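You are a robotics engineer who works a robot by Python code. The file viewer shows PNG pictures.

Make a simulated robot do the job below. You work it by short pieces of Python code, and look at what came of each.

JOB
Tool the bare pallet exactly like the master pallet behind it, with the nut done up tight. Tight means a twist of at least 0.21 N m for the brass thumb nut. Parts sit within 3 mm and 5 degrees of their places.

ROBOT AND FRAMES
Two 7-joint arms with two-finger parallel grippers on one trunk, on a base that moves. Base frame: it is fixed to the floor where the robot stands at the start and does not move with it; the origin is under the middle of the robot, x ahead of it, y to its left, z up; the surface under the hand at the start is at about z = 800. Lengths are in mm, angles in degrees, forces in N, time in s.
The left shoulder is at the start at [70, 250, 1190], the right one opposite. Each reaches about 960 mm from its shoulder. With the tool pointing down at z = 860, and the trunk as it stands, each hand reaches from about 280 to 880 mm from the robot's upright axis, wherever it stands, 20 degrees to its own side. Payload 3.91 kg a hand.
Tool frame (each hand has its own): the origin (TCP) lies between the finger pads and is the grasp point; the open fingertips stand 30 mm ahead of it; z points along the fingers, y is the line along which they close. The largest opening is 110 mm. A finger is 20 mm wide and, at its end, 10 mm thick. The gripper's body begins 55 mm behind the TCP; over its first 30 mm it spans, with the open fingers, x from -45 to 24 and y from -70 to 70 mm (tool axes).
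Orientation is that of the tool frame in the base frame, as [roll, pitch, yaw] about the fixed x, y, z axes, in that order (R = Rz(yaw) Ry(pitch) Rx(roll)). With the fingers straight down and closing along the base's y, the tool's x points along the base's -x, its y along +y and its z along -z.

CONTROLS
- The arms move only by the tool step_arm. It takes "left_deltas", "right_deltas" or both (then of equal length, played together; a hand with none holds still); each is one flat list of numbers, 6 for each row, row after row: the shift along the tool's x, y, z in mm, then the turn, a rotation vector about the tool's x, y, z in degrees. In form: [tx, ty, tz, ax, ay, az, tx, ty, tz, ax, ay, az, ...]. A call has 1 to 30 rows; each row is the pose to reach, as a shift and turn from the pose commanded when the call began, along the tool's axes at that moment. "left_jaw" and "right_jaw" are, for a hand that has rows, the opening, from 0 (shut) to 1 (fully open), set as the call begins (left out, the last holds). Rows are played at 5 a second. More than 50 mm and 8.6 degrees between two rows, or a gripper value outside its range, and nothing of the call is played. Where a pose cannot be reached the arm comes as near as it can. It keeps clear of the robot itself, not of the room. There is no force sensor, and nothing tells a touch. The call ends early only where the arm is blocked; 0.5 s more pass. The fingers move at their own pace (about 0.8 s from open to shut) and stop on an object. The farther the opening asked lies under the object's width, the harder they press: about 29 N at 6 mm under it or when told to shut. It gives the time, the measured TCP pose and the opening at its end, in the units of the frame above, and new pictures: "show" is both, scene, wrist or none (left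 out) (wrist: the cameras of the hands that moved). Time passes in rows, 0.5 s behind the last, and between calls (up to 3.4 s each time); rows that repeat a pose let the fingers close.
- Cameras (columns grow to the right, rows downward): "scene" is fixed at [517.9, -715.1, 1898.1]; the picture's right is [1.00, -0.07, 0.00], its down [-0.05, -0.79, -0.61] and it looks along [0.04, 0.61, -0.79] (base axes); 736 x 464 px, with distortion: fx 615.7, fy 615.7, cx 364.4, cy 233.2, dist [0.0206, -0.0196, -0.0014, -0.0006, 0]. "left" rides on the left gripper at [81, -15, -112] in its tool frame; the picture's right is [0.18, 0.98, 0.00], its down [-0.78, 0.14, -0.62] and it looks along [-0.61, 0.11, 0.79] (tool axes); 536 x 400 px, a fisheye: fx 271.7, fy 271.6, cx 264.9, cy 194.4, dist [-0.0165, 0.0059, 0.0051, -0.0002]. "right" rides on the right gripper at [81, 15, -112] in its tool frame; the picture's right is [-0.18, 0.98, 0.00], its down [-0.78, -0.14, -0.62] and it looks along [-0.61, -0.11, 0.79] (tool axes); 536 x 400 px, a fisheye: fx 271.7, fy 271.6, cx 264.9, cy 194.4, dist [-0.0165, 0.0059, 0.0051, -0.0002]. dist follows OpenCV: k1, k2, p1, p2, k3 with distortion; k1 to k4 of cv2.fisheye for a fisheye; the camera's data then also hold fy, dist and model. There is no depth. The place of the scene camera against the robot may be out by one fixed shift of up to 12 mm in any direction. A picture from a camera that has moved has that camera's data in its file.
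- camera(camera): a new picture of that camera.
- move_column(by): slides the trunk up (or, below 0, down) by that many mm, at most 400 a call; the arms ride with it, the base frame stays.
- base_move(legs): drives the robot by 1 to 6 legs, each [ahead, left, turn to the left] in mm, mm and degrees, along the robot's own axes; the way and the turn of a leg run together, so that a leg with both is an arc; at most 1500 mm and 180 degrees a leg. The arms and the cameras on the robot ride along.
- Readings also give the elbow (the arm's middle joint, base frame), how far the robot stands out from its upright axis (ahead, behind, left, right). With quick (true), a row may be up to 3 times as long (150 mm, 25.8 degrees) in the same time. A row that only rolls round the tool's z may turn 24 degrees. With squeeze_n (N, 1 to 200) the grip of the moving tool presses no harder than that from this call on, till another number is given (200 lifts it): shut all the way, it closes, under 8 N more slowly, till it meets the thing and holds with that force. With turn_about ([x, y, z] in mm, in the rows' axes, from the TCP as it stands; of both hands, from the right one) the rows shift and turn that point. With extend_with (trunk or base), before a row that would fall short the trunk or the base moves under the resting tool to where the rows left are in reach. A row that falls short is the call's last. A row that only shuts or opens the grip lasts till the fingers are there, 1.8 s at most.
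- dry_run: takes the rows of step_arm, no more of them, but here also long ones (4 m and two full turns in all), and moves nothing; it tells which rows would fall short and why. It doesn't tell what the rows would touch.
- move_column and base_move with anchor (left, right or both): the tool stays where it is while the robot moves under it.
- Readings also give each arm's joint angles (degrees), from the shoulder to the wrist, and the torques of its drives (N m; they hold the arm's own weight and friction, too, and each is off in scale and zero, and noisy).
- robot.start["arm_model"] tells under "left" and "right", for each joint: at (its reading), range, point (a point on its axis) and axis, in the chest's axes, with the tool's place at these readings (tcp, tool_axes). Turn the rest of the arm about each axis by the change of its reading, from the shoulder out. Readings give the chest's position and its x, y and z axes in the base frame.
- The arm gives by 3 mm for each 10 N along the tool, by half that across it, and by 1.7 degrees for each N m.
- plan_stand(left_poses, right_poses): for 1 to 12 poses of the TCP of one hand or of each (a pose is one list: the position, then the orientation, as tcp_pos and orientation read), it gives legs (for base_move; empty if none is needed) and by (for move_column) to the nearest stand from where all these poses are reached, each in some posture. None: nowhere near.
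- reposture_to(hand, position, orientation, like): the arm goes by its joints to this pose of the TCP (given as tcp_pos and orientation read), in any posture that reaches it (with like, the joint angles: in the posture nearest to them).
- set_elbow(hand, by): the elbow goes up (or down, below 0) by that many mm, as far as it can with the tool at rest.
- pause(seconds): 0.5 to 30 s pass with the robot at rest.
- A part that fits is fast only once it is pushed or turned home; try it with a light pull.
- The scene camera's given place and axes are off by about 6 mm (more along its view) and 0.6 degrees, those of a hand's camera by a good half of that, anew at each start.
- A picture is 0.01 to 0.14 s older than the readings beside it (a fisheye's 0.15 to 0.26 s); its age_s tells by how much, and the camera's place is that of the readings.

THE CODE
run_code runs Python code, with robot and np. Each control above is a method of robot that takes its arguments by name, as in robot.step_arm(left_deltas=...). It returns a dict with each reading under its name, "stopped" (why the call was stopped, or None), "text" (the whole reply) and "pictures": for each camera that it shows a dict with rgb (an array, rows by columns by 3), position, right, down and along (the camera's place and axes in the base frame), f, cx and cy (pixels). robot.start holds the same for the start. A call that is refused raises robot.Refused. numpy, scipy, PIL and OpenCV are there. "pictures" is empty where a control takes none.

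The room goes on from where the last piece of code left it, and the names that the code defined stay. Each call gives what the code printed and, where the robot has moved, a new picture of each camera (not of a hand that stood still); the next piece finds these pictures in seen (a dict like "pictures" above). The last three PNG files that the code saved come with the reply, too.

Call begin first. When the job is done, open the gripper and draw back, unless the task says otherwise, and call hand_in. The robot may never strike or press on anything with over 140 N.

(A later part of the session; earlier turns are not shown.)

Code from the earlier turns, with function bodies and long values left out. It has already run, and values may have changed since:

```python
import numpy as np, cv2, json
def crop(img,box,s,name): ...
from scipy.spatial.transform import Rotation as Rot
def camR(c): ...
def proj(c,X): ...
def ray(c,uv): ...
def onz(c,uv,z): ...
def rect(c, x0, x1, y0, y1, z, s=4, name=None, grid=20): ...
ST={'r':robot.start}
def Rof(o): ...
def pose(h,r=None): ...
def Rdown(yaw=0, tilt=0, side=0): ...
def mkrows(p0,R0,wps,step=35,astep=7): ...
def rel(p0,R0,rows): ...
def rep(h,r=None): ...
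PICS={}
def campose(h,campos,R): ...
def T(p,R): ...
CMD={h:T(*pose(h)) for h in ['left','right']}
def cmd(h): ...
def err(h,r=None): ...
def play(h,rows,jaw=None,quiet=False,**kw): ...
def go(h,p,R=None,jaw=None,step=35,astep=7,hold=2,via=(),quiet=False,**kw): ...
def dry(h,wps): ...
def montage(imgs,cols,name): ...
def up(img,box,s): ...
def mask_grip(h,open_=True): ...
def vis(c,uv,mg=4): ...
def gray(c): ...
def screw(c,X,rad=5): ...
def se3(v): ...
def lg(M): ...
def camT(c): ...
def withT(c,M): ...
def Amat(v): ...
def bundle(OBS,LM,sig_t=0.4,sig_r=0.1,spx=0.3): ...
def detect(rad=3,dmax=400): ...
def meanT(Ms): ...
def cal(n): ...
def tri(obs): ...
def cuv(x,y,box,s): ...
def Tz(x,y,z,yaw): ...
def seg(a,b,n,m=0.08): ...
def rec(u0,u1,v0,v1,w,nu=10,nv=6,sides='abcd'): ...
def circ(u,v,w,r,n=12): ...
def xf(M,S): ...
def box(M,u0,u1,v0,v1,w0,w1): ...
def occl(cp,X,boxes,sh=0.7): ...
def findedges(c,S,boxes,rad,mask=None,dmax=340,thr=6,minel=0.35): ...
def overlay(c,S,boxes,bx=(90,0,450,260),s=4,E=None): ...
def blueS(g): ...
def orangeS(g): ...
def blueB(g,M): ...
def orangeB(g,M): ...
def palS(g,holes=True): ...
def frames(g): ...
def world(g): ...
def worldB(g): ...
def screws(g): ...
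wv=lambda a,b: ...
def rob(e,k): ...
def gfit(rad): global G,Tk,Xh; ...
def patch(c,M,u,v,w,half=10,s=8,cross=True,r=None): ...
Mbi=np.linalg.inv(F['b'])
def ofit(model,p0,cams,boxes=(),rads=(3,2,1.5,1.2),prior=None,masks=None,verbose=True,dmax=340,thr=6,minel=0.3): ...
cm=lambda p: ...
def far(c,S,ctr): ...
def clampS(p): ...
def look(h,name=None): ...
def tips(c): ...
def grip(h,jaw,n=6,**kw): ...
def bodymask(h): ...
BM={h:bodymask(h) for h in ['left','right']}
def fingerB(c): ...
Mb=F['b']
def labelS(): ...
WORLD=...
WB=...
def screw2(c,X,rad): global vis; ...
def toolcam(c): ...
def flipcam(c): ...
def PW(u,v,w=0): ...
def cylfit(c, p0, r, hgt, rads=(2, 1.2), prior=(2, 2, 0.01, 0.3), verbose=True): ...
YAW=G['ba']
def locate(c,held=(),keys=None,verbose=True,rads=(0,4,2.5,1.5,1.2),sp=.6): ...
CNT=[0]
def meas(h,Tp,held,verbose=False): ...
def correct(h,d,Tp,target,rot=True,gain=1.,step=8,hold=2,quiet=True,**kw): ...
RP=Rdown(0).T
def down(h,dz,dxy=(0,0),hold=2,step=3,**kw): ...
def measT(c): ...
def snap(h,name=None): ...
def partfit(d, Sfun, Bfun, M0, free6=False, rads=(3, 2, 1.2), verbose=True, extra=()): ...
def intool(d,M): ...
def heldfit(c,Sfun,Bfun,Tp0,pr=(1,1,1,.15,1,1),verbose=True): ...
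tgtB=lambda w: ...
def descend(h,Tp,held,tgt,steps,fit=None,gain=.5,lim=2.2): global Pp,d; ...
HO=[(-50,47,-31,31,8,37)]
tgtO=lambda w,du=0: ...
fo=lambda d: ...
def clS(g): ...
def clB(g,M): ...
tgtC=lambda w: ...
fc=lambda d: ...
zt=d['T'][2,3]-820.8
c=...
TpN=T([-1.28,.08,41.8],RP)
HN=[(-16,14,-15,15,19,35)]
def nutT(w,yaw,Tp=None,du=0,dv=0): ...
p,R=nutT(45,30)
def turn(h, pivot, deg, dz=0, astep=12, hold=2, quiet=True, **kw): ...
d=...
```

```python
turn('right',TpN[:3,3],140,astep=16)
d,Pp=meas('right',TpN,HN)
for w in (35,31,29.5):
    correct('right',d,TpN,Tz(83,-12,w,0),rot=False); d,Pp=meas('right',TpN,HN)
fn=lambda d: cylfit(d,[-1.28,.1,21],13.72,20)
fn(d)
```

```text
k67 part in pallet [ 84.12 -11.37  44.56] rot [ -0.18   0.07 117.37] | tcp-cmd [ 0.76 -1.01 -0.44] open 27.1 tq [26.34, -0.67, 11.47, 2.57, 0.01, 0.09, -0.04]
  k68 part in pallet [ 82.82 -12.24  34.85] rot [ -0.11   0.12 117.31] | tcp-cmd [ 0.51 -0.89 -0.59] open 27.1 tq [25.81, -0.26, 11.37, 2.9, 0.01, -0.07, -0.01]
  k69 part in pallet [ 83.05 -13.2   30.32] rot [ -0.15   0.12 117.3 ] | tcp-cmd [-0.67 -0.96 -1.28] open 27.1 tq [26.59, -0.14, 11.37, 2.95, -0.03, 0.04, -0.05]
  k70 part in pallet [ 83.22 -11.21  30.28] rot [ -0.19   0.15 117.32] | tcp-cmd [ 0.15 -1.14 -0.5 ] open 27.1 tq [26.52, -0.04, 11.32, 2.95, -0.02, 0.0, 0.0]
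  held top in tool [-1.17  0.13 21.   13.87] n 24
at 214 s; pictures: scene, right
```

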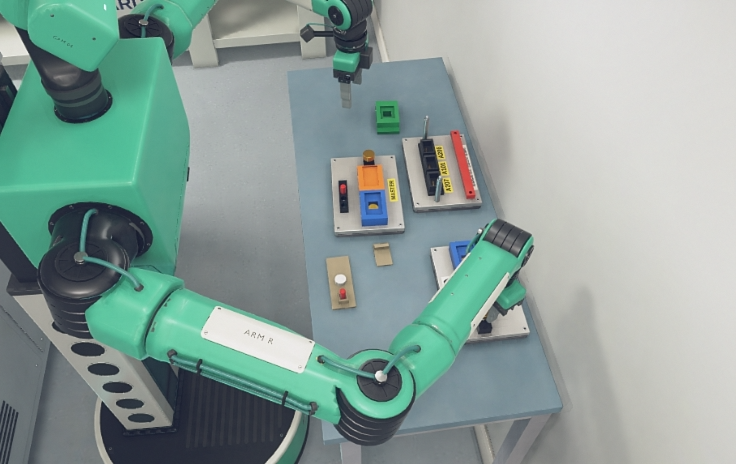

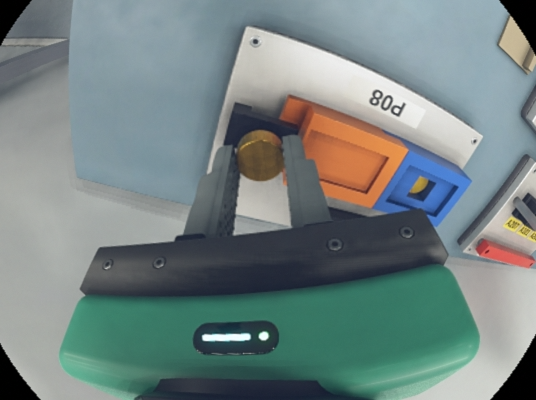

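```python
descend('right',TpN,HN,np.array([83,-12,0.]),[1.2,1.2,1.2,1.2,1.2,1.2,1.2,1.2],fn,gain=.4,lim=1.9)
```

```text
k71 part in pallet [ 83.19 -11.19  29.13] rot [ -0.1    0.1  117.32] | tcp-cmd [ 0.43 -1.22 -0.45] open 27.1 tq [26.27, -0.59, 11.51, 2.79, 0.04, 0.06, -0.04]
  held top in tool [-1.14  0.07 21.   13.86] n 24
  k72 part in pallet [ 82.91 -12.33  28.01] rot [ -0.13   0.13 117.32] | tcp-cmd [-0.36 -1.04 -0.37] open 27.1 tq [26.29, -0.16, 11.66, 2.66, 0.07, 0.03, -0.07]
  held top in tool [-1.16  0.13 21.   13.87] n 23
  k73 part in pallet [ 83.17 -12.35  26.92] rot [ -0.11   0.13 117.31] | tcp-cmd [-0.52 -1.28 -0.26] open 27.1 tq [26.33, -1.17, 11.33, 2.68, 0.04, 0.01, -0.04]
  held top in tool [-1.63  0.33 21.   13.49] n 27
  k74 part in pallet [ 83.37 -11.4   26.07] rot [ -0.2    0.14 117.31] | tcp-cmd [ 0.34 -1.47  0.09] open 27.1 tq [26.28, -0.13, 11.42, 2.87, -0.03, -0.01, -0.03]
  held top in tool [-1.17  0.11 21.   13.84] n 24
  k75 part in pallet [ 83.24 -11.39  24.63] rot [ -0.16   0.06 117.31] | tcp-cmd [ 0.54 -1.48 -0.15] open 27.1 tq [26.4, -0.49, 11.23, 2.9, 0.02, 0.0, -0.07]
  held top in tool [-1.11  0.17 21.   13.89] n 25
  k76 part in pallet [ 82.95 -11.44  23.43] rot [ -0.02   0.03 117.34] | tcp-cmd [ 0.66 -1.34 -0.15] open 27.1 tq [25.01, -0.18, 10.67, 3.48, 0.38, 0.37, -0.02]
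  held top in tool [-1.14  0.16 21.   13.87] n 26
  k77 part in pallet [ 83.12 -11.18  22.87] rot [ -0.15   0.   117.32] | tcp-cmd [ 1.18 -1.4   0.49] open 27.1 tq [24.87, -1.59, 10.94, 3.94, 0.66, 0.19, -0.06]
  held top in tool [-1.08  0.12 21.   13.89] n 25
  k78 part in pallet [ 83.14 -11.19  22.87] rot [ -0.13  -0.   117.33] | tcp-cmd [ 1.49 -1.46  1.69] open 27.0 tq [23.08, -1.15, 9.14, 3.5, 0.34, 0.37, -0.07]
  held top in tool [-1.08  0.22 21.   13.93] n 21
stall, lag 2.19
at 219 s; pictures: scene, right
```

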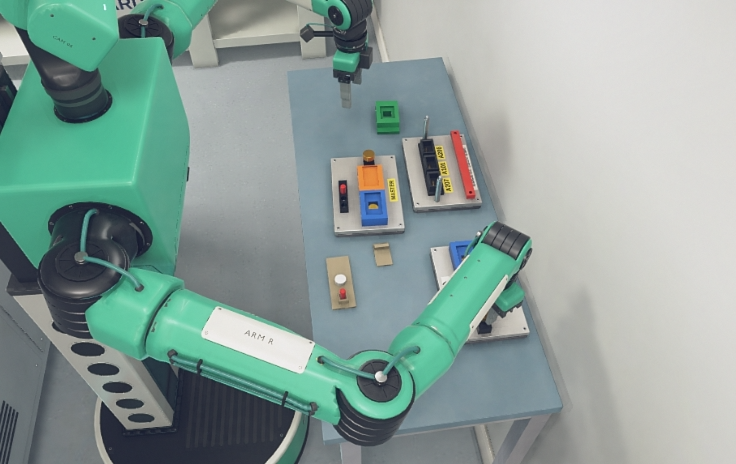

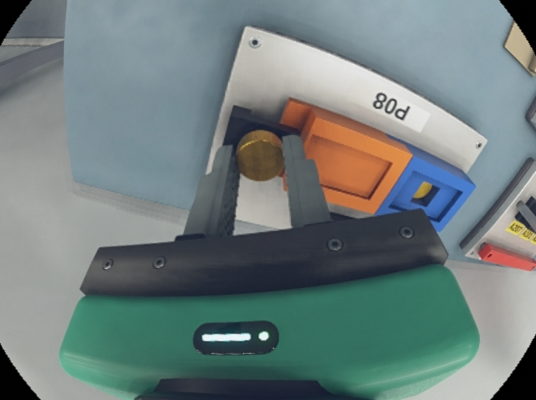

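```python
p,R=cmd('right'); go('right',p+[.9,0,0],R,quiet=True)
d,Pp=meas('right',TpN,HN)
for i in range(7):
    turn('right',TpN[:3,3],-20,dz=.05,astep=7); d,Pp=meas('right',TpN,HN); fn(d)
    if abs(ST['r']['right_joint torques'][6]+.07)>.2: print('torque up'); break
```

```text
k79 part in pallet [ 83.1  -11.17  22.79] rot [ -0.26   0.06 117.33] | tcp-cmd [ 0.68 -1.37  1.61] open 27.0 tq [23.51, -1.26, 9.9, 3.11, 0.27, -0.39, -0.07]
  k80 part in pallet [ 83.55 -12.01  23.08] rot [-0.18 -0.25 98.17] | tcp-cmd [-0.29 -1.8   1.95] open 27.0 tq [22.76, -1.7, 10.04, 3.2, 0.17, -0.34, 0.0]
  held top in tool [-1.23  0.2  21.   13.84] n 24
  k81 part in pallet [ 83.72 -11.43  22.74] rot [ 0.24 -0.39 78.14] | tcp-cmd [ 0.04 -2.04  1.65] open 27.0 tq [22.88, -1.54, 9.96, 3.85, 0.59, -0.17, 0.0]
  held top in tool [-1.1   0.24 21.   13.94] n 22
  k82 part in pallet [ 84.12 -11.68  22.68] rot [ 0.12 -0.3  58.04] | tcp-cmd [-0.07 -2.41  1.64] open 27.0 tq [24.76, -2.54, 10.9, 4.26, 0.43, -0.98, 0.0]
  held top in tool [-1.21  0.28 21.   13.89] n 22
  k83 part in pallet [ 84.1  -12.02  22.56] rot [-0.21 -0.22 37.86] | tcp-cmd [-0.15 -2.33  1.57] open 27.0 tq [24.57, -3.68, 11.67, 3.86, 0.48, -1.13, 0.01]
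  held top in tool [-1.27  0.27 21.   13.95] n 22
  k84 part in pallet [ 84.04 -12.22  22.51] rot [-0.25 -0.23 17.98] | tcp-cmd [-0.3  -2.28  1.58] open 27.0 tq [24.18, -2.63, 10.98, 4.25, 0.42, -0.96, 0.01]
  held top in tool [-1.52 -0.25 21.   13.54] n 29
  k85 part in pallet [ 83.63 -12.32  22.77] rot [-0.23 -0.17 -1.94] | tcp-cmd [-0.39 -1.94  1.88] open 27.0 tq [24.04, -2.83, 11.32, 3.65, 0.55, -0.74, -0.04]
  held top in tool [-1.93  0.01 21.   13.22] n 32
  k86 part in pallet [ 83.77 -12.44  22.36] rot [ -0.17  -0.15 -21.93] | tcp-cmd [-0.54 -2.12  1.52] open 27.0 tq [25.27, -2.23, 11.04, 3.56, -0.06, -1.1, 0.03]
  held top in tool [-1.99 -0.17 21.   13.53] n 31
at 228 s; pictures: scene, right
```

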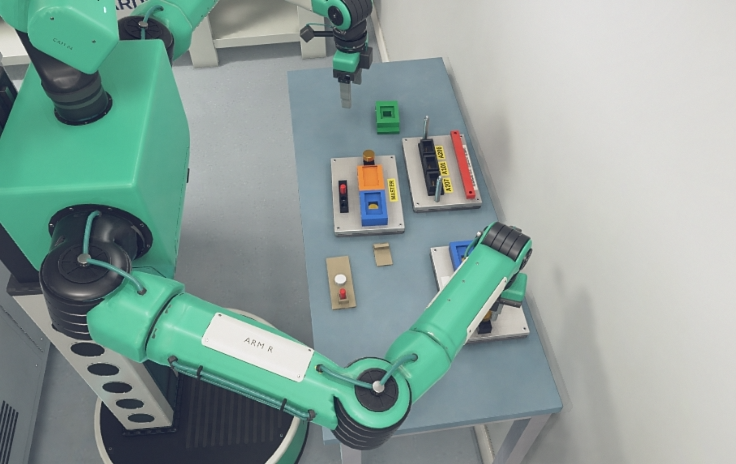

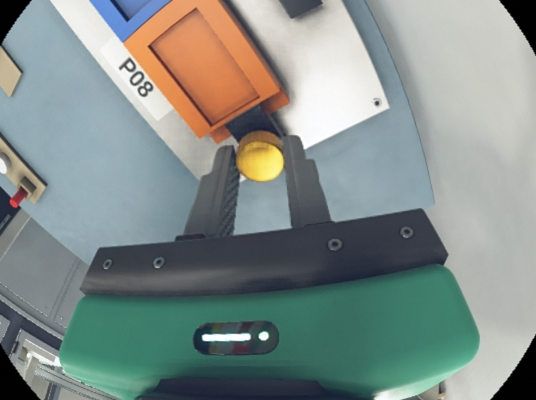

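```python
p,R=cmd('right'); go('right',p+[-.3,-1.3,1.5],R,quiet=True); d,Pp=meas('right',TpN,HN)
down('right',-1.5); d,Pp=meas('right',TpN,HN)
down('right',-1.5); d,Pp=meas('right',TpN,HN); fn(d)
```

```text
k87 part in pallet [ 83.87 -12.12  22.23] rot [ -0.18  -0.18 -22.14] | tcp-cmd [ 0.1  -0.89 -0.11] open 27.0 tq [25.87, -1.27, 11.88, 3.26, -0.09, -0.81, -0.06]
  k88 part in pallet [ 83.85 -12.15  22.26] rot [ -0.2   -0.16 -22.13] | tcp-cmd [ 0.08 -0.88 -1.58] open 27.0 tq [28.42, -0.64, 13.07, 3.63, -0.17, -0.74, -0.06]
  k89 part in pallet [ 83.84 -12.15  22.27] rot [ -0.2   -0.16 -22.12] | tcp-cmd [ 0.08 -0.88 -3.06] open 27.0 tq [29.94, -0.89, 14.1, 3.57, -0.18, -0.69, -0.03]
  held top in tool [-1.98 -0.16 21.   13.53] n 29
at 230 s; pictures: scene
```

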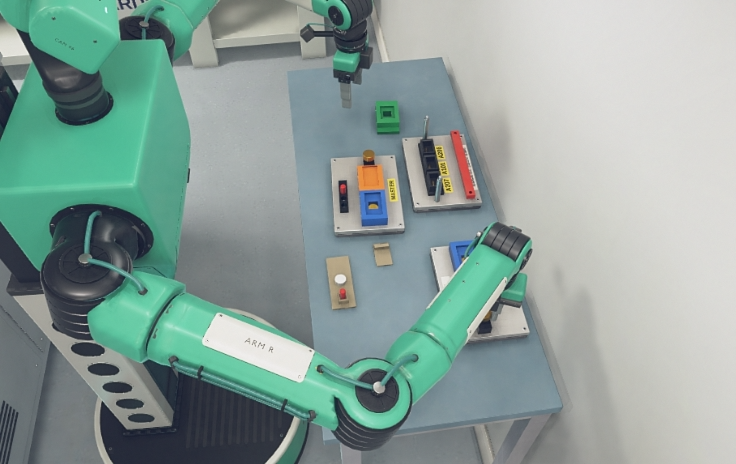

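```python
down('right',3.0)
Tp0=T([0,0,0],RP); PIV=np.zeros(3)
def tq7(): return ST['r']['right_joint torques'][6]
def tcpmeas(held=HN,quiet=False):
    CNT[0]+=1; c=snap('right',f'k{CNT[0]}'); d=locate(c,held,verbose=False); Pp=Mbi@d['T']@Tp0
    if not quiet: print(f"  k{CNT[0]} tcp in pallet",Pp[:3,3].round(2),'yaw',round(lg(Pp)[5]+YAW,2),'tcp-cmd',(d['T'][:3,3]-CMD['right'][:3,3]).round(2),'open',c['open'],'q7',c['q'][6],'tq',ST['r']['right_joint torques'])
    return d,Pp
def nuttop(d,w0):
    p,E=ofit(lambda p:xf(Mb,circ(p[0],p[1],p[2],p[3],32)),[83,-12,w0,13.7],[d],boxes=fingerB(d) if d['open']>33 else (),masks=[BM['right']],prior=[.05,.05,3,.3],rads=(2,1.2),verbose=False); print('   nut top',p.round(2),len(E[0][0])); return p[2]
def regrip(wtcp,sq,yaw=30):
    grip('right',42/110,3,quiet=True)
    d,Pp=tcpmeas(quiet=True); wt=nuttop(d,wtcp-19.5)
    R=Rdown(yaw); p=PW(83,-12,wtcp)+BIAS
    p0,R0=cmd('right'); a0=lg(T([0,0,0],R0@RP))[5]; n=int(np.ceil(abs(yaw-a0)/18)) or 1
    rows=[(p0+(p-p0)*i/n,Rdown(a0+(yaw-a0)*i/n)) for i in range(1,n+1)]
    play('right',rows+[rows[-1]]*2,quiet=True)
    d,Pp=tcpmeas()
    e=PW(83,-12,wtcp)-d['T'][:3,3]
    if np.linalg.norm(e[:2])>.7:
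        go('right',cmd('right')[0]+.7*e*[1,1,.5],quiet=True); d,Pp=tcpmeas()
    nuttop(d,wt)
    grip('right',0,6,quiet=True,squeeze_n=sq); return tcpmeas()
BIAS=np.array([0,.6,0.])
def stroke(n=7,deg=20,lim=.12):
    for i in range(n):
        turn('right',PIV,-deg,dz=1.25*deg/360,astep=7); d,Pp=tcpmeas()
        if tq7()>lim: print('torque up'); return True
    return False
d,Pp=regrip(62.3,12)
up_=stroke()
```

```text
nut top [ 83.02 -11.98  44.31  13.61] 24
  k91 tcp in pallet [ 83.44 -12.12  61.64] yaw 29.85 tcp-cmd [-0.1  -1.04 -0.66] open 41.9 q7 -159.4 tq [25.49, -0.65, 11.14, 2.33, 0.05, 0.08, -0.01]
   nut top [ 82.95 -12.01  44.69  13.64] 27
  k92 tcp in pallet [ 83.87 -12.45  61.41] yaw 30.08 tcp-cmd [-0.41 -1.49 -0.89] open 26.9 q7 -159.5 tq [26.1, -0.27, 11.26, 2.48, -0.01, 0.05, -0.06]
  k93 tcp in pallet [ 83.59 -13.02  61.7 ] yaw 10.16 tcp-cmd [-0.99 -1.23 -0.53] open 26.9 q7 -139.1 tq [27.61, -2.16, 12.64, 3.23, 0.17, -0.3, -0.08]
  k94 tcp in pallet [ 83.51 -12.83  61.73] yaw -10.04 tcp-cmd [-0.81 -1.14 -0.43] open 26.9 q7 -119.5 tq [29.48, -0.05, 13.01, 3.25, 0.05, 0.2, -0.02]
  k95 tcp in pallet [ 83.36 -12.88  61.96] yaw -29.97 tcp-cmd [-0.86 -1.   -0.13] open 27.1 q7 -99.3 tq [28.93, -0.25, 12.77, 3.01, -0.13, -0.32, 0.0]
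  k96 tcp in pallet [ 82.92 -12.54  61.95] yaw -49.56 tcp-cmd [-0.54 -0.54 -0.07] open 27.3 q7 -79.7 tq [29.42, -2.08, 13.75, 3.58, 0.19, -0.38, -0.08]
  k97 tcp in pallet [ 82.83 -12.55  61.69] yaw -69.78 tcp-cmd [-0.55 -0.45 -0.26] open 27.3 q7 -59.7 tq [27.88, -1.93, 13.09, 3.33, 0.18, -0.51, -0.09]
  k98 tcp in pallet [ 82.34 -12.35  62.35] yaw -90.01 tcp-cmd [-0.38  0.04  0.47] open 27.2 q7 -39.6 tq [27.64, -0.7, 12.79, 3.18, 0.09, -0.19, -0.11]
  k99 tcp in pallet [ 82.51 -11.93  62.26] yaw -109.96 tcp-cmd [ 0.05 -0.11  0.44] open 27.2 q7 -20.1 tq [27.74, -1.26, 12.98, 3.15, -0.14, -1.09, -0.04]
at 244 s; pictures: scene
```

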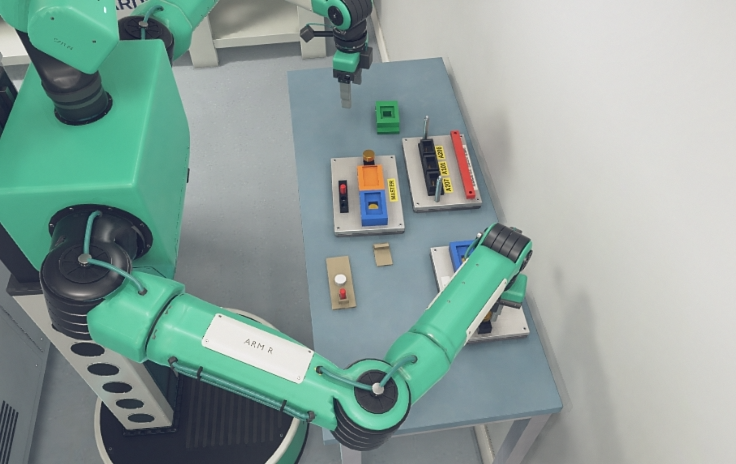

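```python
grip('right',42/110,3,quiet=True)
d,Pp=tcpmeas(); wt=nuttop(d,44)
d0=locate(PICS['k90'],HN,verbose=False)
S=xf(Mb,circ(83,-12,44.3,13.7,32))
montage([overlay(x,S,[],(205,100,315,210),7) for x in (d0,d)],2,'a.png')
```

```text
k100 tcp in pallet [ 81.72 -10.67  61.84] yaw -110.13 tcp-cmd [1.27 0.73 0.02] open 42.0 q7 -19.8 tq [25.91, -0.73, 11.05, 3.03, -0.06, -0.16, -0.07]
   nut top [ 83.03 -11.96  44.62  13.34] 32
at 246 s; pictures: scene, right, a.png
```

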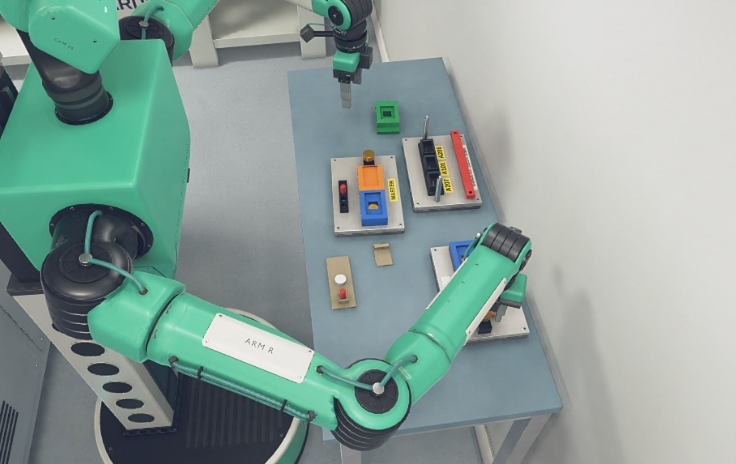

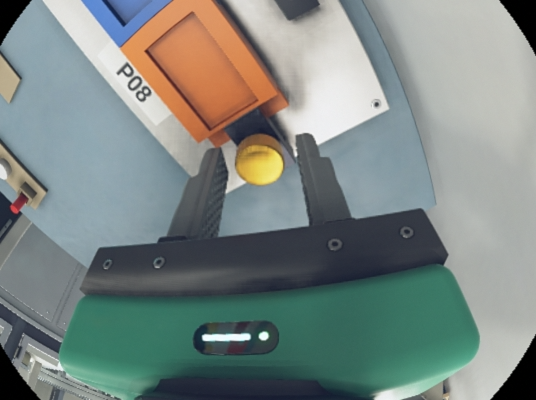

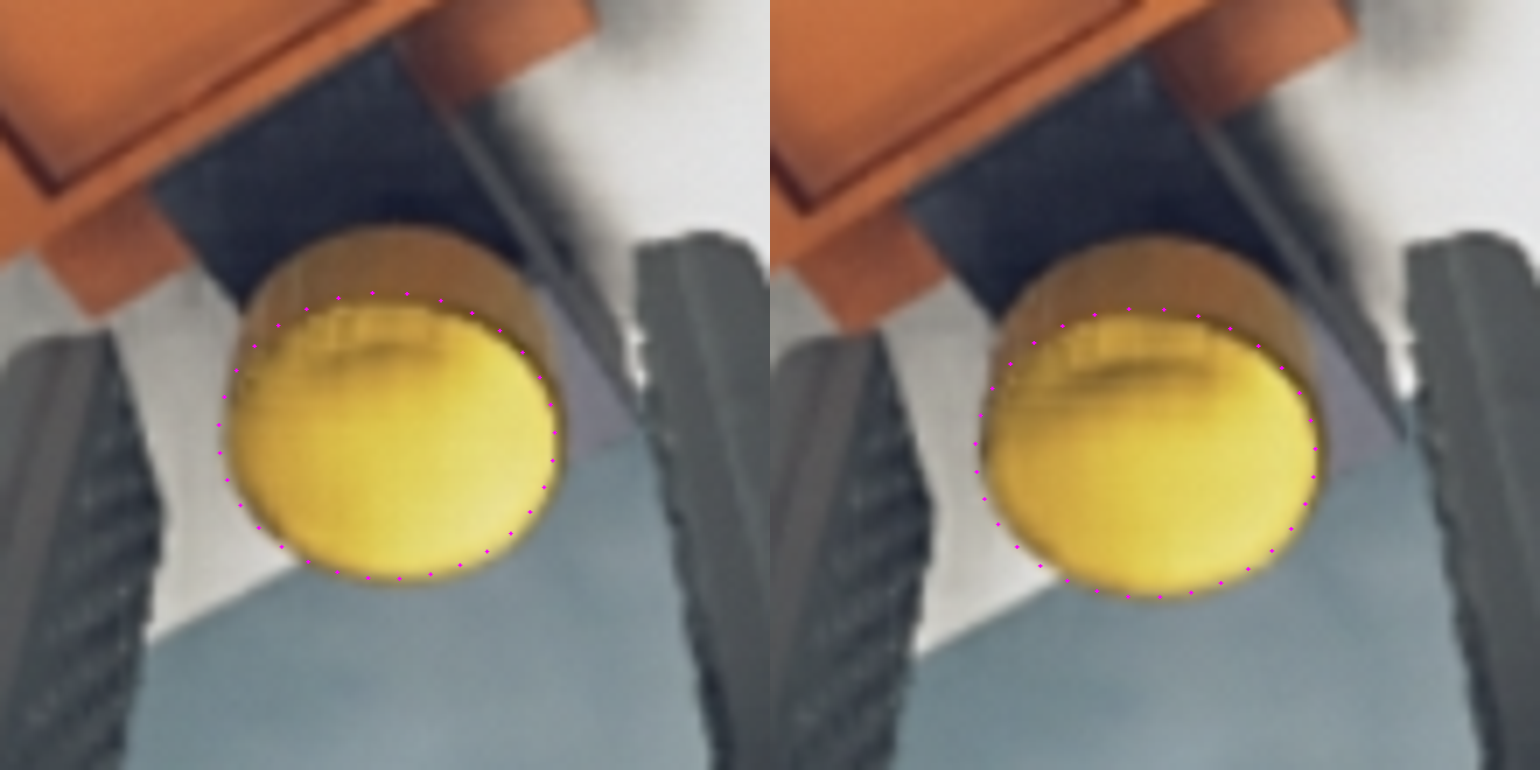

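```python
def stroke(n=7,deg=20,lim=.10,press=.8,quiet=True):
    log=[]
    for i in range(n):
        turn('right',PIV,-deg,dz=1.25*deg/360+(press if i==0 else 0),astep=7); log.append(tq7())
        if tq7()>lim: break
    print('  tq7',log); tcpmeas()
    return log[-1]>lim
BIAS=np.array([0.2,.4,0.])
for k in range(2):
    d,Pp=regrip(62.5-.5*k,15)
    if stroke(): print('torque up'); break
```

```text
nut top [ 83.02 -11.97  44.49  13.36] 30
  k102 tcp in pallet [ 82.94 -11.24  62.32] yaw 29.85 tcp-cmd [ 0.56 -0.3  -0.18] open 42.0 q7 -159.4 tq [26.06, -0.61, 10.93, 2.41, 0.0, 0.03, -0.04]
  k103 tcp in pallet [ 84.14 -12.32  62.79] yaw 29.76 tcp-cmd [ 0.06 -1.49  0.23] open 42.0 q7 -159.0 tq [26.02, 0.02, 11.13, 2.69, 0.03, 0.05, -0.02]
   nut top [ 83.03 -11.99  43.46  13.97] 25
  k104 tcp in pallet [ 84.06 -13.08  62.83] yaw 29.72 tcp-cmd [-0.71 -1.44  0.27] open 26.8 q7 -159.2 tq [26.13, -0.38, 11.32, 2.77, -0.01, 0.02, -0.07]
  tq7 [-0.04, 0.0, -0.04, 0.0, -0.01, -0.02, -0.01]
  k105 tcp in pallet [ 81.94 -11.66  62.58] yaw -109.9 tcp-cmd [0.63 0.74 1.3 ] open 26.8 q7 -19.7 tq [24.28, 2.22, 10.04, 2.26, -0.25, 0.42, -0.01]
   nut top [ 83.02 -11.98  42.97  13.73] 26
  k107 tcp in pallet [ 82.87 -11.12  60.74] yaw 30.1 tcp-cmd [ 0.67 -0.23 -1.26] open 42.2 q7 -159.6 tq [26.14, -0.86, 11.19, 2.45, 0.04, 0.09, 0.0]
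  k108 tcp in pallet [ 84.37 -13.08  61.73] yaw 30.13 tcp-cmd [-0.61 -1.7  -0.72] open 42.2 q7 -159.3 tq [25.98, -0.03, 11.05, 2.44, 0.03, 0.01, -0.01]
   nut top [ 83.02 -12.    43.    13.95] 28
  k109 tcp in pallet [ 84.06 -12.92  62.05] yaw 30.06 tcp-cmd [-0.47 -1.38 -0.39] open 27.0 q7 -159.4 tq [26.16, -0.59, 11.16, 2.47, 0.04, 0.08, -0.05]
  tq7 [-0.08, -0.01, 0.0, -0.04, -0.02, -0.04, -0.13]
  k110 tcp in pallet [ 82.07 -11.49  61.63] yaw -110.07 tcp-cmd [0.88 0.67 0.47] open 27.0 q7 -19.7 tq [23.73, 1.66, 10.08, 2.54, -0.12, 0.35, -0.13]
at 273 s; pictures: scene, right
```

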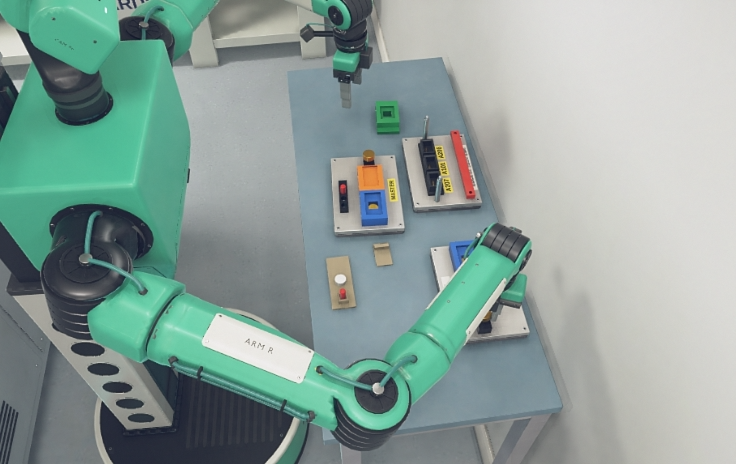

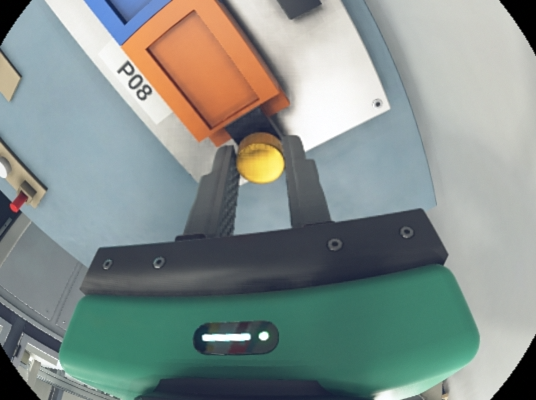

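```python
def regrip(wtcp,sq,yaw=30,w0=None):
    grip('right',42/110,3,quiet=True)
    w0=w0 or wtcp-19.5
    d,Pp=tcpmeas(quiet=True); wt=nuttop(d,w0)
    R=Rdown(yaw); p=PW(83,-12,wtcp)+BIAS
    p0,R0=cmd('right'); a0=lg(T([0,0,0],R0@RP))[5]; n=int(np.ceil(abs(yaw-a0)/18)) or 1
    rows=[(p0+(p-p0)*i/n,Rdown(a0+(yaw-a0)*i/n)) for i in range(1,n+1)]
    play('right',rows+[rows[-1]]*2,quiet=True)
    d,Pp=tcpmeas(quiet=True); nuttop(d,w0)
    grip('right',0,6,quiet=True,squeeze_n=sq); return tcpmeas()
def stroke(n=7,deg=20,lim=.14,press=.6):
    log=[]
    for i in range(n):
        turn('right',PIV,-deg,dz=1.25*deg/360+(press if i==0 else 0),astep=7); log.append(tq7())
        if abs(tq7()+.04)>lim: break
    print('  tq7',log); tcpmeas()
    return abs(log[-1]+.04)>lim
BIAS=np.array([0.1,.5,0.])
for k in range(3):
    d,Pp=regrip(62-.5*k,15)
    if stroke(): print('torque up'); break
```

```text
nut top [ 83.02 -11.97  43.46  13.44] 29
   nut top [ 82.96 -12.01  42.81  13.55] 26
  k113 tcp in pallet [ 83.54 -12.04  61.67] yaw 30.16 tcp-cmd [-0.12 -1.04 -0.33] open 26.9 q7 -159.5 tq [26.13, -0.4, 11.02, 2.56, 0.02, 0.1, -0.07]
  tq7 [0.04, -0.05, -0.02, 0.02, -0.02, 0.03, -0.04]
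  k114 tcp in pallet [ 82.63 -11.92  61.31] yaw -110.05 tcp-cmd [-0.04 -0.12  0.39] open 26.9 q7 -19.7 tq [25.01, -1.7, 11.01, 3.25, 0.06, -0.85, -0.04]
   nut top [ 83.02 -11.97  43.14  13.35] 31
   nut top [ 83.04 -11.99  43.57  13.73] 23
  k117 tcp in pallet [ 83.74 -12.17  60.7 ] yaw 30.04 tcp-cmd [-0.24 -1.25 -0.8 ] open 27.3 q7 -159.4 tq [26.31, 0.15, 10.9, 2.38, -0.04, 0.12, -0.08]
  tq7 [0.0, 0.0, 0.03, -0.05, -0.02, 0.03, -0.07]
  k118 tcp in pallet [ 82.65 -11.8   60.66] yaw -109.83 tcp-cmd [ 0.09 -0.14  0.25] open 27.2 q7 -19.8 tq [24.65, -0.2, 10.65, 2.09, -0.38, -0.24, -0.07]
   nut top [ 83.02 -11.97  42.73  13.37] 29
   nut top [ 82.97 -12.01  41.77  13.41] 25
  k121 tcp in pallet [ 83.61 -11.99  59.95] yaw 29.92 tcp-cmd [-0.07 -1.11 -1.05] open 27.1 q7 -159.4 tq [24.3, -0.4, 10.22, 2.47, 0.04, 0.11, -0.08]
  tq7 [0.04, -0.02, -0.01, -0.02, 0.0, 0.0, -0.03]
  k122 tcp in pallet [ 82.92 -11.93  59.54] yaw -109.93 tcp-cmd [-0.03 -0.42 -0.37] open 27.0 q7 -20.0 tq [24.98, -1.5, 10.88, 2.77, -0.09, -0.73, -0.03]
at 312 s; pictures: scene
```

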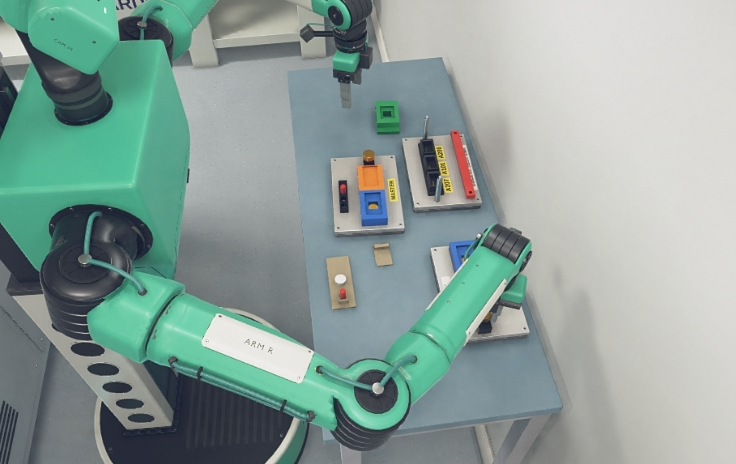

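```python
for k in range(3):
    d,Pp=regrip(61.2-.2*k,15,w0=42-.4*k)
    if stroke(press=.4): print('torque up'); break
```

```text
nut top [ 83.03 -11.96  42.34  13.32] 30
   nut top [ 82.99 -12.    41.2   13.91] 28
  k125 tcp in pallet [ 83.55 -11.88  59.27] yaw 30.02 tcp-cmd [ 0.04 -1.04 -1.93] open 27.3 q7 -159.6 tq [25.98, -0.07, 11.23, 2.34, 0.02, 0.09, -0.05]
  tq7 [-0.04, -0.03, 0.02, -0.08, -0.04, -0.07, -0.02]
  k126 tcp in pallet [ 82.82 -12.    59.24] yaw -109.55 tcp-cmd [-0.11 -0.32 -1.08] open 27.3 q7 -20.1 tq [25.68, -0.59, 11.39, 2.64, -0.28, -0.58, -0.02]
   nut top [ 83.03 -11.96  41.7   13.34] 29
   nut top [ 83.   -12.    42.13  13.8 ] 26
  k129 tcp in pallet [ 83.53 -12.05  59.78] yaw 29.88 tcp-cmd [-0.13 -1.03 -1.22] open 27.5 q7 -159.3 tq [26.25, -0.14, 11.11, 2.43, 0.05, 0.03, -0.03]
  tq7 [-0.02, 0.01, -0.02, 0.01, -0.06, -0.04, 0.0]
  k130 tcp in pallet [ 82.86 -12.11  59.67] yaw -109.66 tcp-cmd [-0.21 -0.37 -0.44] open 27.5 q7 -20.0 tq [23.65, -0.73, 10.0, 3.18, 0.0, -0.04, 0.0]
   nut top [ 83.03 -11.96  41.29  13.37] 30
   nut top [ 82.97 -12.01  41.62  13.39] 23
  k133 tcp in pallet [ 83.77 -12.43  59.2 ] yaw 30.1 tcp-cmd [-0.5  -1.29 -1.6 ] open 27.4 q7 -159.8 tq [27.07, 0.2, 11.23, 1.35, -0.58, -0.21, 0.01]
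  tq7 [-0.04, -0.08, -0.08, -0.06, -0.09, -0.06, 0.0]
  k134 tcp in pallet [ 82.27 -11.73  58.89] yaw -109.71 tcp-cmd [ 0.14  0.24 -1.03] open 27.3 q7 -19.9 tq [23.6, -0.3, 9.98, 3.18, -0.08, -0.08, 0.0]
at 351 s; pictures: scene
```

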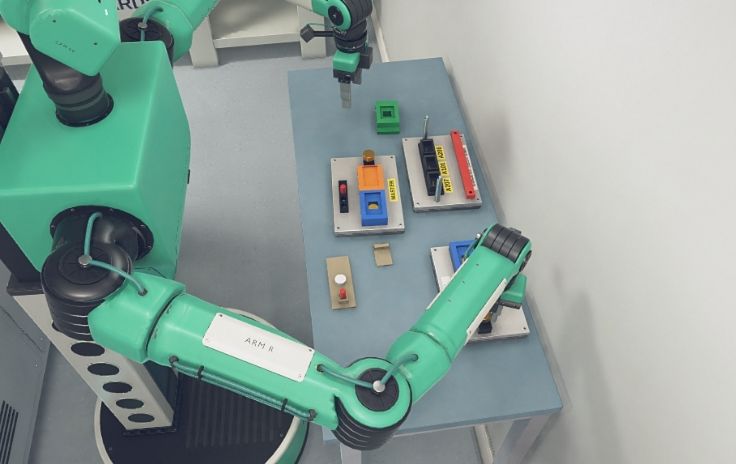

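```python
for k in range(2):
    d,Pp=regrip(61.6,15,w0=41-.4*k)
    if stroke(n=14,deg=10,press=.3): print('torque up'); break
```

```text
nut top [ 83.03 -11.96  40.77  13.31] 30
   nut top [ 82.94 -12.02  40.75  13.59] 30
  k137 tcp in pallet [ 83.82 -12.29  59.51] yaw 30.08 tcp-cmd [-0.36 -1.33 -2.09] open 27.1 q7 -159.5 tq [25.79, -0.04, 11.05, 2.61, 0.06, 0.05, -0.07]
  tq7 [-0.01, 0.05, 0.05, 0.07, 0.06, 0.04, 0.08, 0.11]
  k138 tcp in pallet [ 82.69 -12.71  59.67] yaw -49.5 tcp-cmd [-0.82 -0.22 -1.35] open 27.1 q7 -79.7 tq [25.7, -0.44, 11.15, 2.11, 0.0, 0.07, 0.11]
torque up
at 363 s; pictures: scene, right
```

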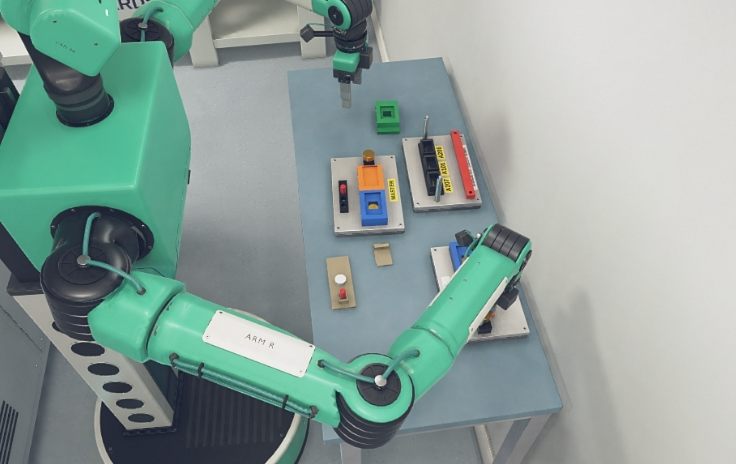

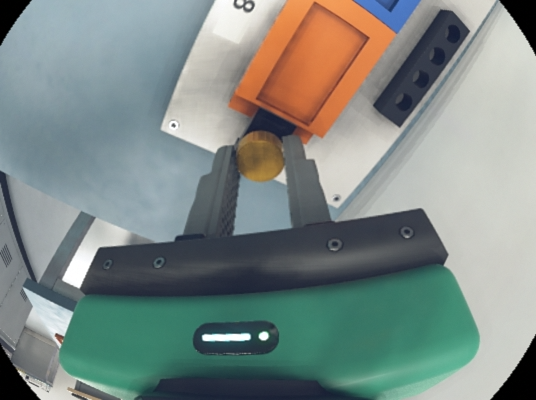

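```python
grip('right',0,4,quiet=True,squeeze_n=29); print(tq7(),ST['r']['right_opening'])
for i in range(11):
    turn('right',PIV,-5,dz=.014,astep=5,hold=0); print(i,tq7(),ST['r']['right_joint angles'][6],ST['r']['right_orientation'])
    if tq7()>.33: break
d,Pp=tcpmeas()
```

```text
0.1 27.0
0 0.16 -75.0 [-179.7, 0.0, 125.6]
1 0.19 -70.0 [-179.6, 0.0, 120.4]
2 0.11 -64.8 [-179.8, 0.1, 115.3]
3 0.18 -60.2 [-179.6, 0.1, 110.5]
4 0.22 -55.3 [-179.8, 0.1, 105.8]
5 0.22 -50.4 [-179.7, 0.2, 100.6]
6 0.22 -45.4 [-179.7, 0.0, 95.6]
7 0.28 -40.2 [-179.9, 0.1, 90.6]
8 0.14 -35.0 [-180.0, 0.2, 85.3]
9 0.19 -30.3 [180.0, 0.2, 80.6]
10 0.19 -25.6 [-179.8, 0.1, 75.7]
  k139 tcp in pallet [ 82.66 -11.41  58.72] yaw -104.28 tcp-cmd [ 0.48 -0.14 -2.14] open 27.3 q7 -25.6 tq [27.15, 0.44, 11.55, 1.89, -0.43, -0.34, 0.19]
at 370 s; pictures: scene, right
```

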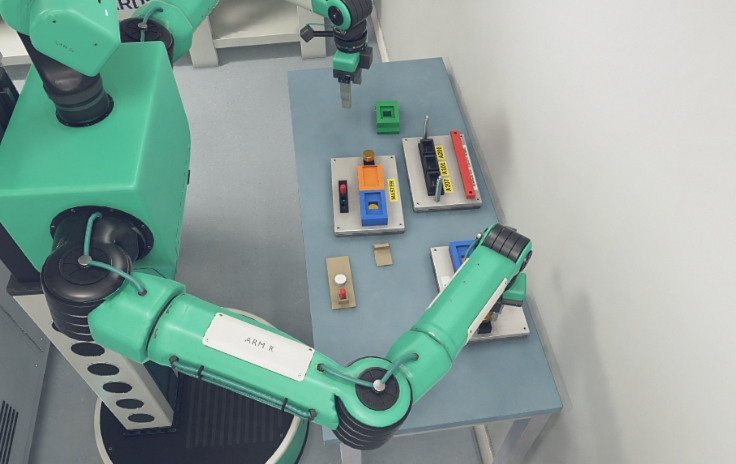

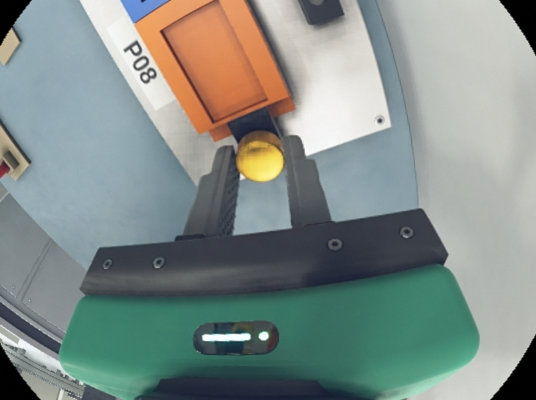

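```python
grip('right',42/110,3,quiet=True)
d,Pp=tcpmeas(); nuttop(d,40.5)
# free baseline, fingers open, same direction and step size
p=PW(83,-12,62.0)+BIAS
go('right',p,Rdown(30),astep=8,quiet=True)
base=[];lag=[]
def yawlag(): return err('right')[1][2]
for i in range(12):
    turn('right',PIV,-5,astep=5,hold=0); base.append(tq7()); lag.append(yawlag())
print('free',base,np.mean(base).round(3),'lag',np.round(lag,2),np.mean(lag).round(2))
d,Pp=regrip(62.0,200,w0=40.5)
tl=[];lg2=[]
for i in range(14):
    turn('right',PIV,-5,astep=5,hold=0); tl.append(tq7()); lg2.append(yawlag())
    if tq7()>.42: break
print('loaded',tl,np.mean(tl[1:]).round(3),'lag',np.round(lg2,2),np.mean(lg2[1:]).round(2))
d,Pp=tcpmeas()
```

```text
k140 tcp in pallet [ 82.31 -10.81  59.67] yaw -104.88 tcp-cmd [ 1.06  0.24 -1.2 ] open 42.6 q7 -24.8 tq [25.86, -0.01, 11.17, 3.13, 0.04, -0.03, -0.1]
   nut top [ 83.01 -11.99  40.74  13.39] 29
free [-0.03, -0.09, -0.09, 0.0, -0.05, -0.04, -0.08, 0.02, -0.13, -0.05, -0.03, -0.05] -0.052 lag [ 0.2  0.3 -0.2  0.1  0.1  0.2 -0.1  0.2 -0.2  0.   0.1  0.3] 0.08
   nut top [ 83.05 -12.05  40.13  13.77] 28
   nut top [ 82.95 -12.01  39.89  13.62] 26
  k143 tcp in pallet [ 83.82 -12.38  60.29] yaw 30.07 tcp-cmd [-0.44 -1.33 -1.71] open 27.4 q7 -159.5 tq [26.48, 0.16, 10.99, 1.85, -0.21, 0.11, -0.01]
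loaded [0.1, -0.01, 0.03, 0.18, 0.18, 0.19, 0.19, 0.28, 0.26, 0.12, 0.16, 0.06, 0.13, 0.25] 0.155 lag [0.4 0.2 0.1 0.3 0.6 0.5 0.4 0.8 0.4 0.4 0.5 0.2 0.5 0.6] 0.42
  k144 tcp in pallet [ 83.42 -12.45  61.35] yaw -39.37 tcp-cmd [-0.53 -0.93 -0.65] open 26.9 q7 -89.9 tq [25.12, 0.45, 11.07, 2.5, 0.09, 0.06, 0.25]
at 393 s; pictures: scene, right
```

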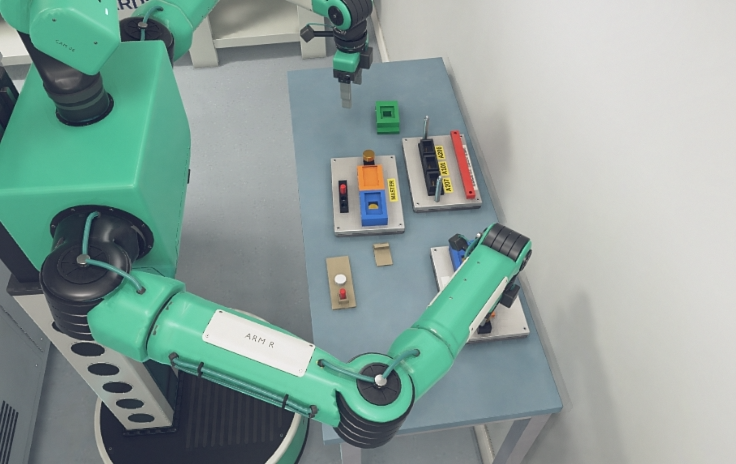

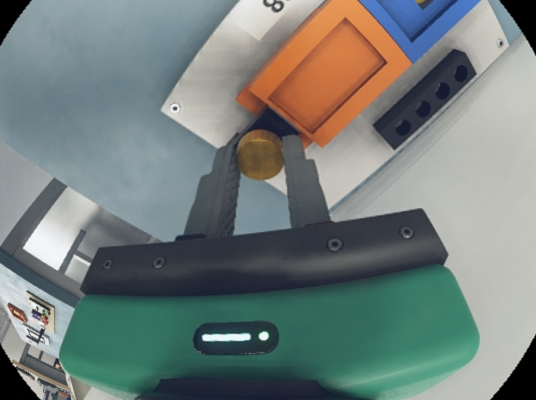

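```python
tl=[];lg2=[]
for i in range(30):
    turn('right',PIV,-1,astep=5,hold=0); tl.append(tq7()); lg2.append(yawlag())
    if tq7()>.5: break
print('loaded',tl,np.mean(tl[1:]).round(3),'\nlag',np.round(lg2,2),np.mean(lg2[1:]).round(2))
d,Pp=tcpmeas()
```

```text
loaded [0.2, 0.25, 0.21, 0.25, 0.27, 0.23, 0.22, 0.25, 0.21, 0.2, 0.14, 0.18, 0.16, 0.18, 0.2, 0.14, 0.1, 0.09, 0.08, 0.17, 0.11, 0.19, 0.21, 0.25, 0.24, 0.25, 0.22, 0.23, 0.24, 0.26] 0.198 
lag [0.4 0.5 0.5 0.4 0.7 0.7 0.5 0.4 0.5 0.4 0.9 0.6 0.3 0.7 0.5 0.4 0.6 0.3 0.6 0.3 0.4 0.3 0.4 0.5 0.5 0.6 0.6 0.5 0.5 0.5] 0.5
  k145 tcp in pallet [ 82.82 -13.04  60.11] yaw -69.17 tcp-cmd [-1.14 -0.36 -1.89] open 27.2 q7 -60.3 tq [25.06, 0.11, 11.21, 2.38, -0.35, -0.6, 0.26]
at 406 s; pictures: scene, right
```

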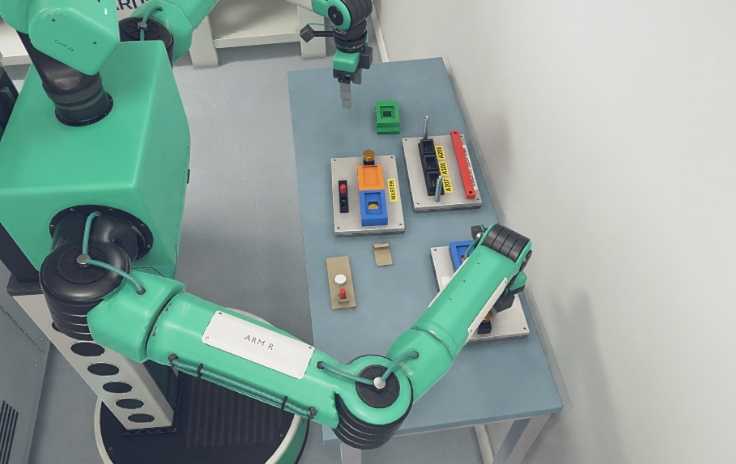

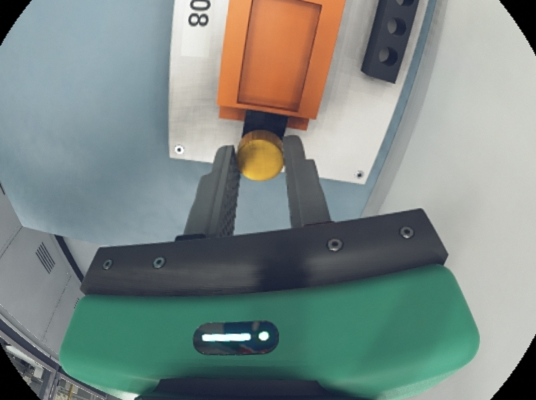

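```python
grip('right',44/110,4,quiet=True); down('right',-45,step=12)
WB['bn']=[box(Mb,68,98,-27,3,20,41)]
go('right',[720,-150,960],Rdown(0,-10),jaw=1.0); c=look('right','w1'); d=locate(c)
c2=cal('r2'); 
for uv in [(95,172),(180,143),(270,122)]: print('skirting',onz(c2,uv,0).round(0),onz(c2,uv,100).round(0))
c3=locate(PICS['k89'],HN,verbose=False)
print('table edge',[onz(c3,uv,800)[0].round(1) for uv in [(433,203),(414,110),(372,20)]])
rect(locate(PICS['k44'],HO,verbose=False),840,980,-200,60,800,5,'a.png',20)
rect(c2,600,1200,-1100,-300,0,1.5,'b.png',50)
```

```text
right t 411.0 cmd [ 720. -150.  960.] err [-0.4 -0.5 -0.5] [-0.2   0.1   0.07] open 109.5 q [85.1, 38.2, -92.7, 103.8, -104.5, 81.4, -112.9] chestz 1208.9
  meas [ 719.36 -150.96  959.09] d [-0.64 -0.96 -0.91] [-0.15  0.13  0.08] open 109.5
  vis  [ 721.   -151.71  959.54] d [ 1.   -1.71 -0.46] [-0.1   0.07 -0.07] n 58 1 rms 0.4 pv [-1.69 -0.74 -0.16 -0.02 -0.05  0.15]
skirting [[ 1057. -1382.     0.]] [[ 1009. -1286.   100.]]
skirting [[1006. -806.    0.]] [[ 962. -762.  100.]]
skirting [[ 984. -372.    0.]] [[ 942. -366.  100.]]
table edge [array([ 924.7, -304.8,  800. ]), array([ 922.9, -185.5,  800. ]), array([ 913.9, -102. ,  800. ])]
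at 411 s; pictures: scene, right, a.png, b.png
```

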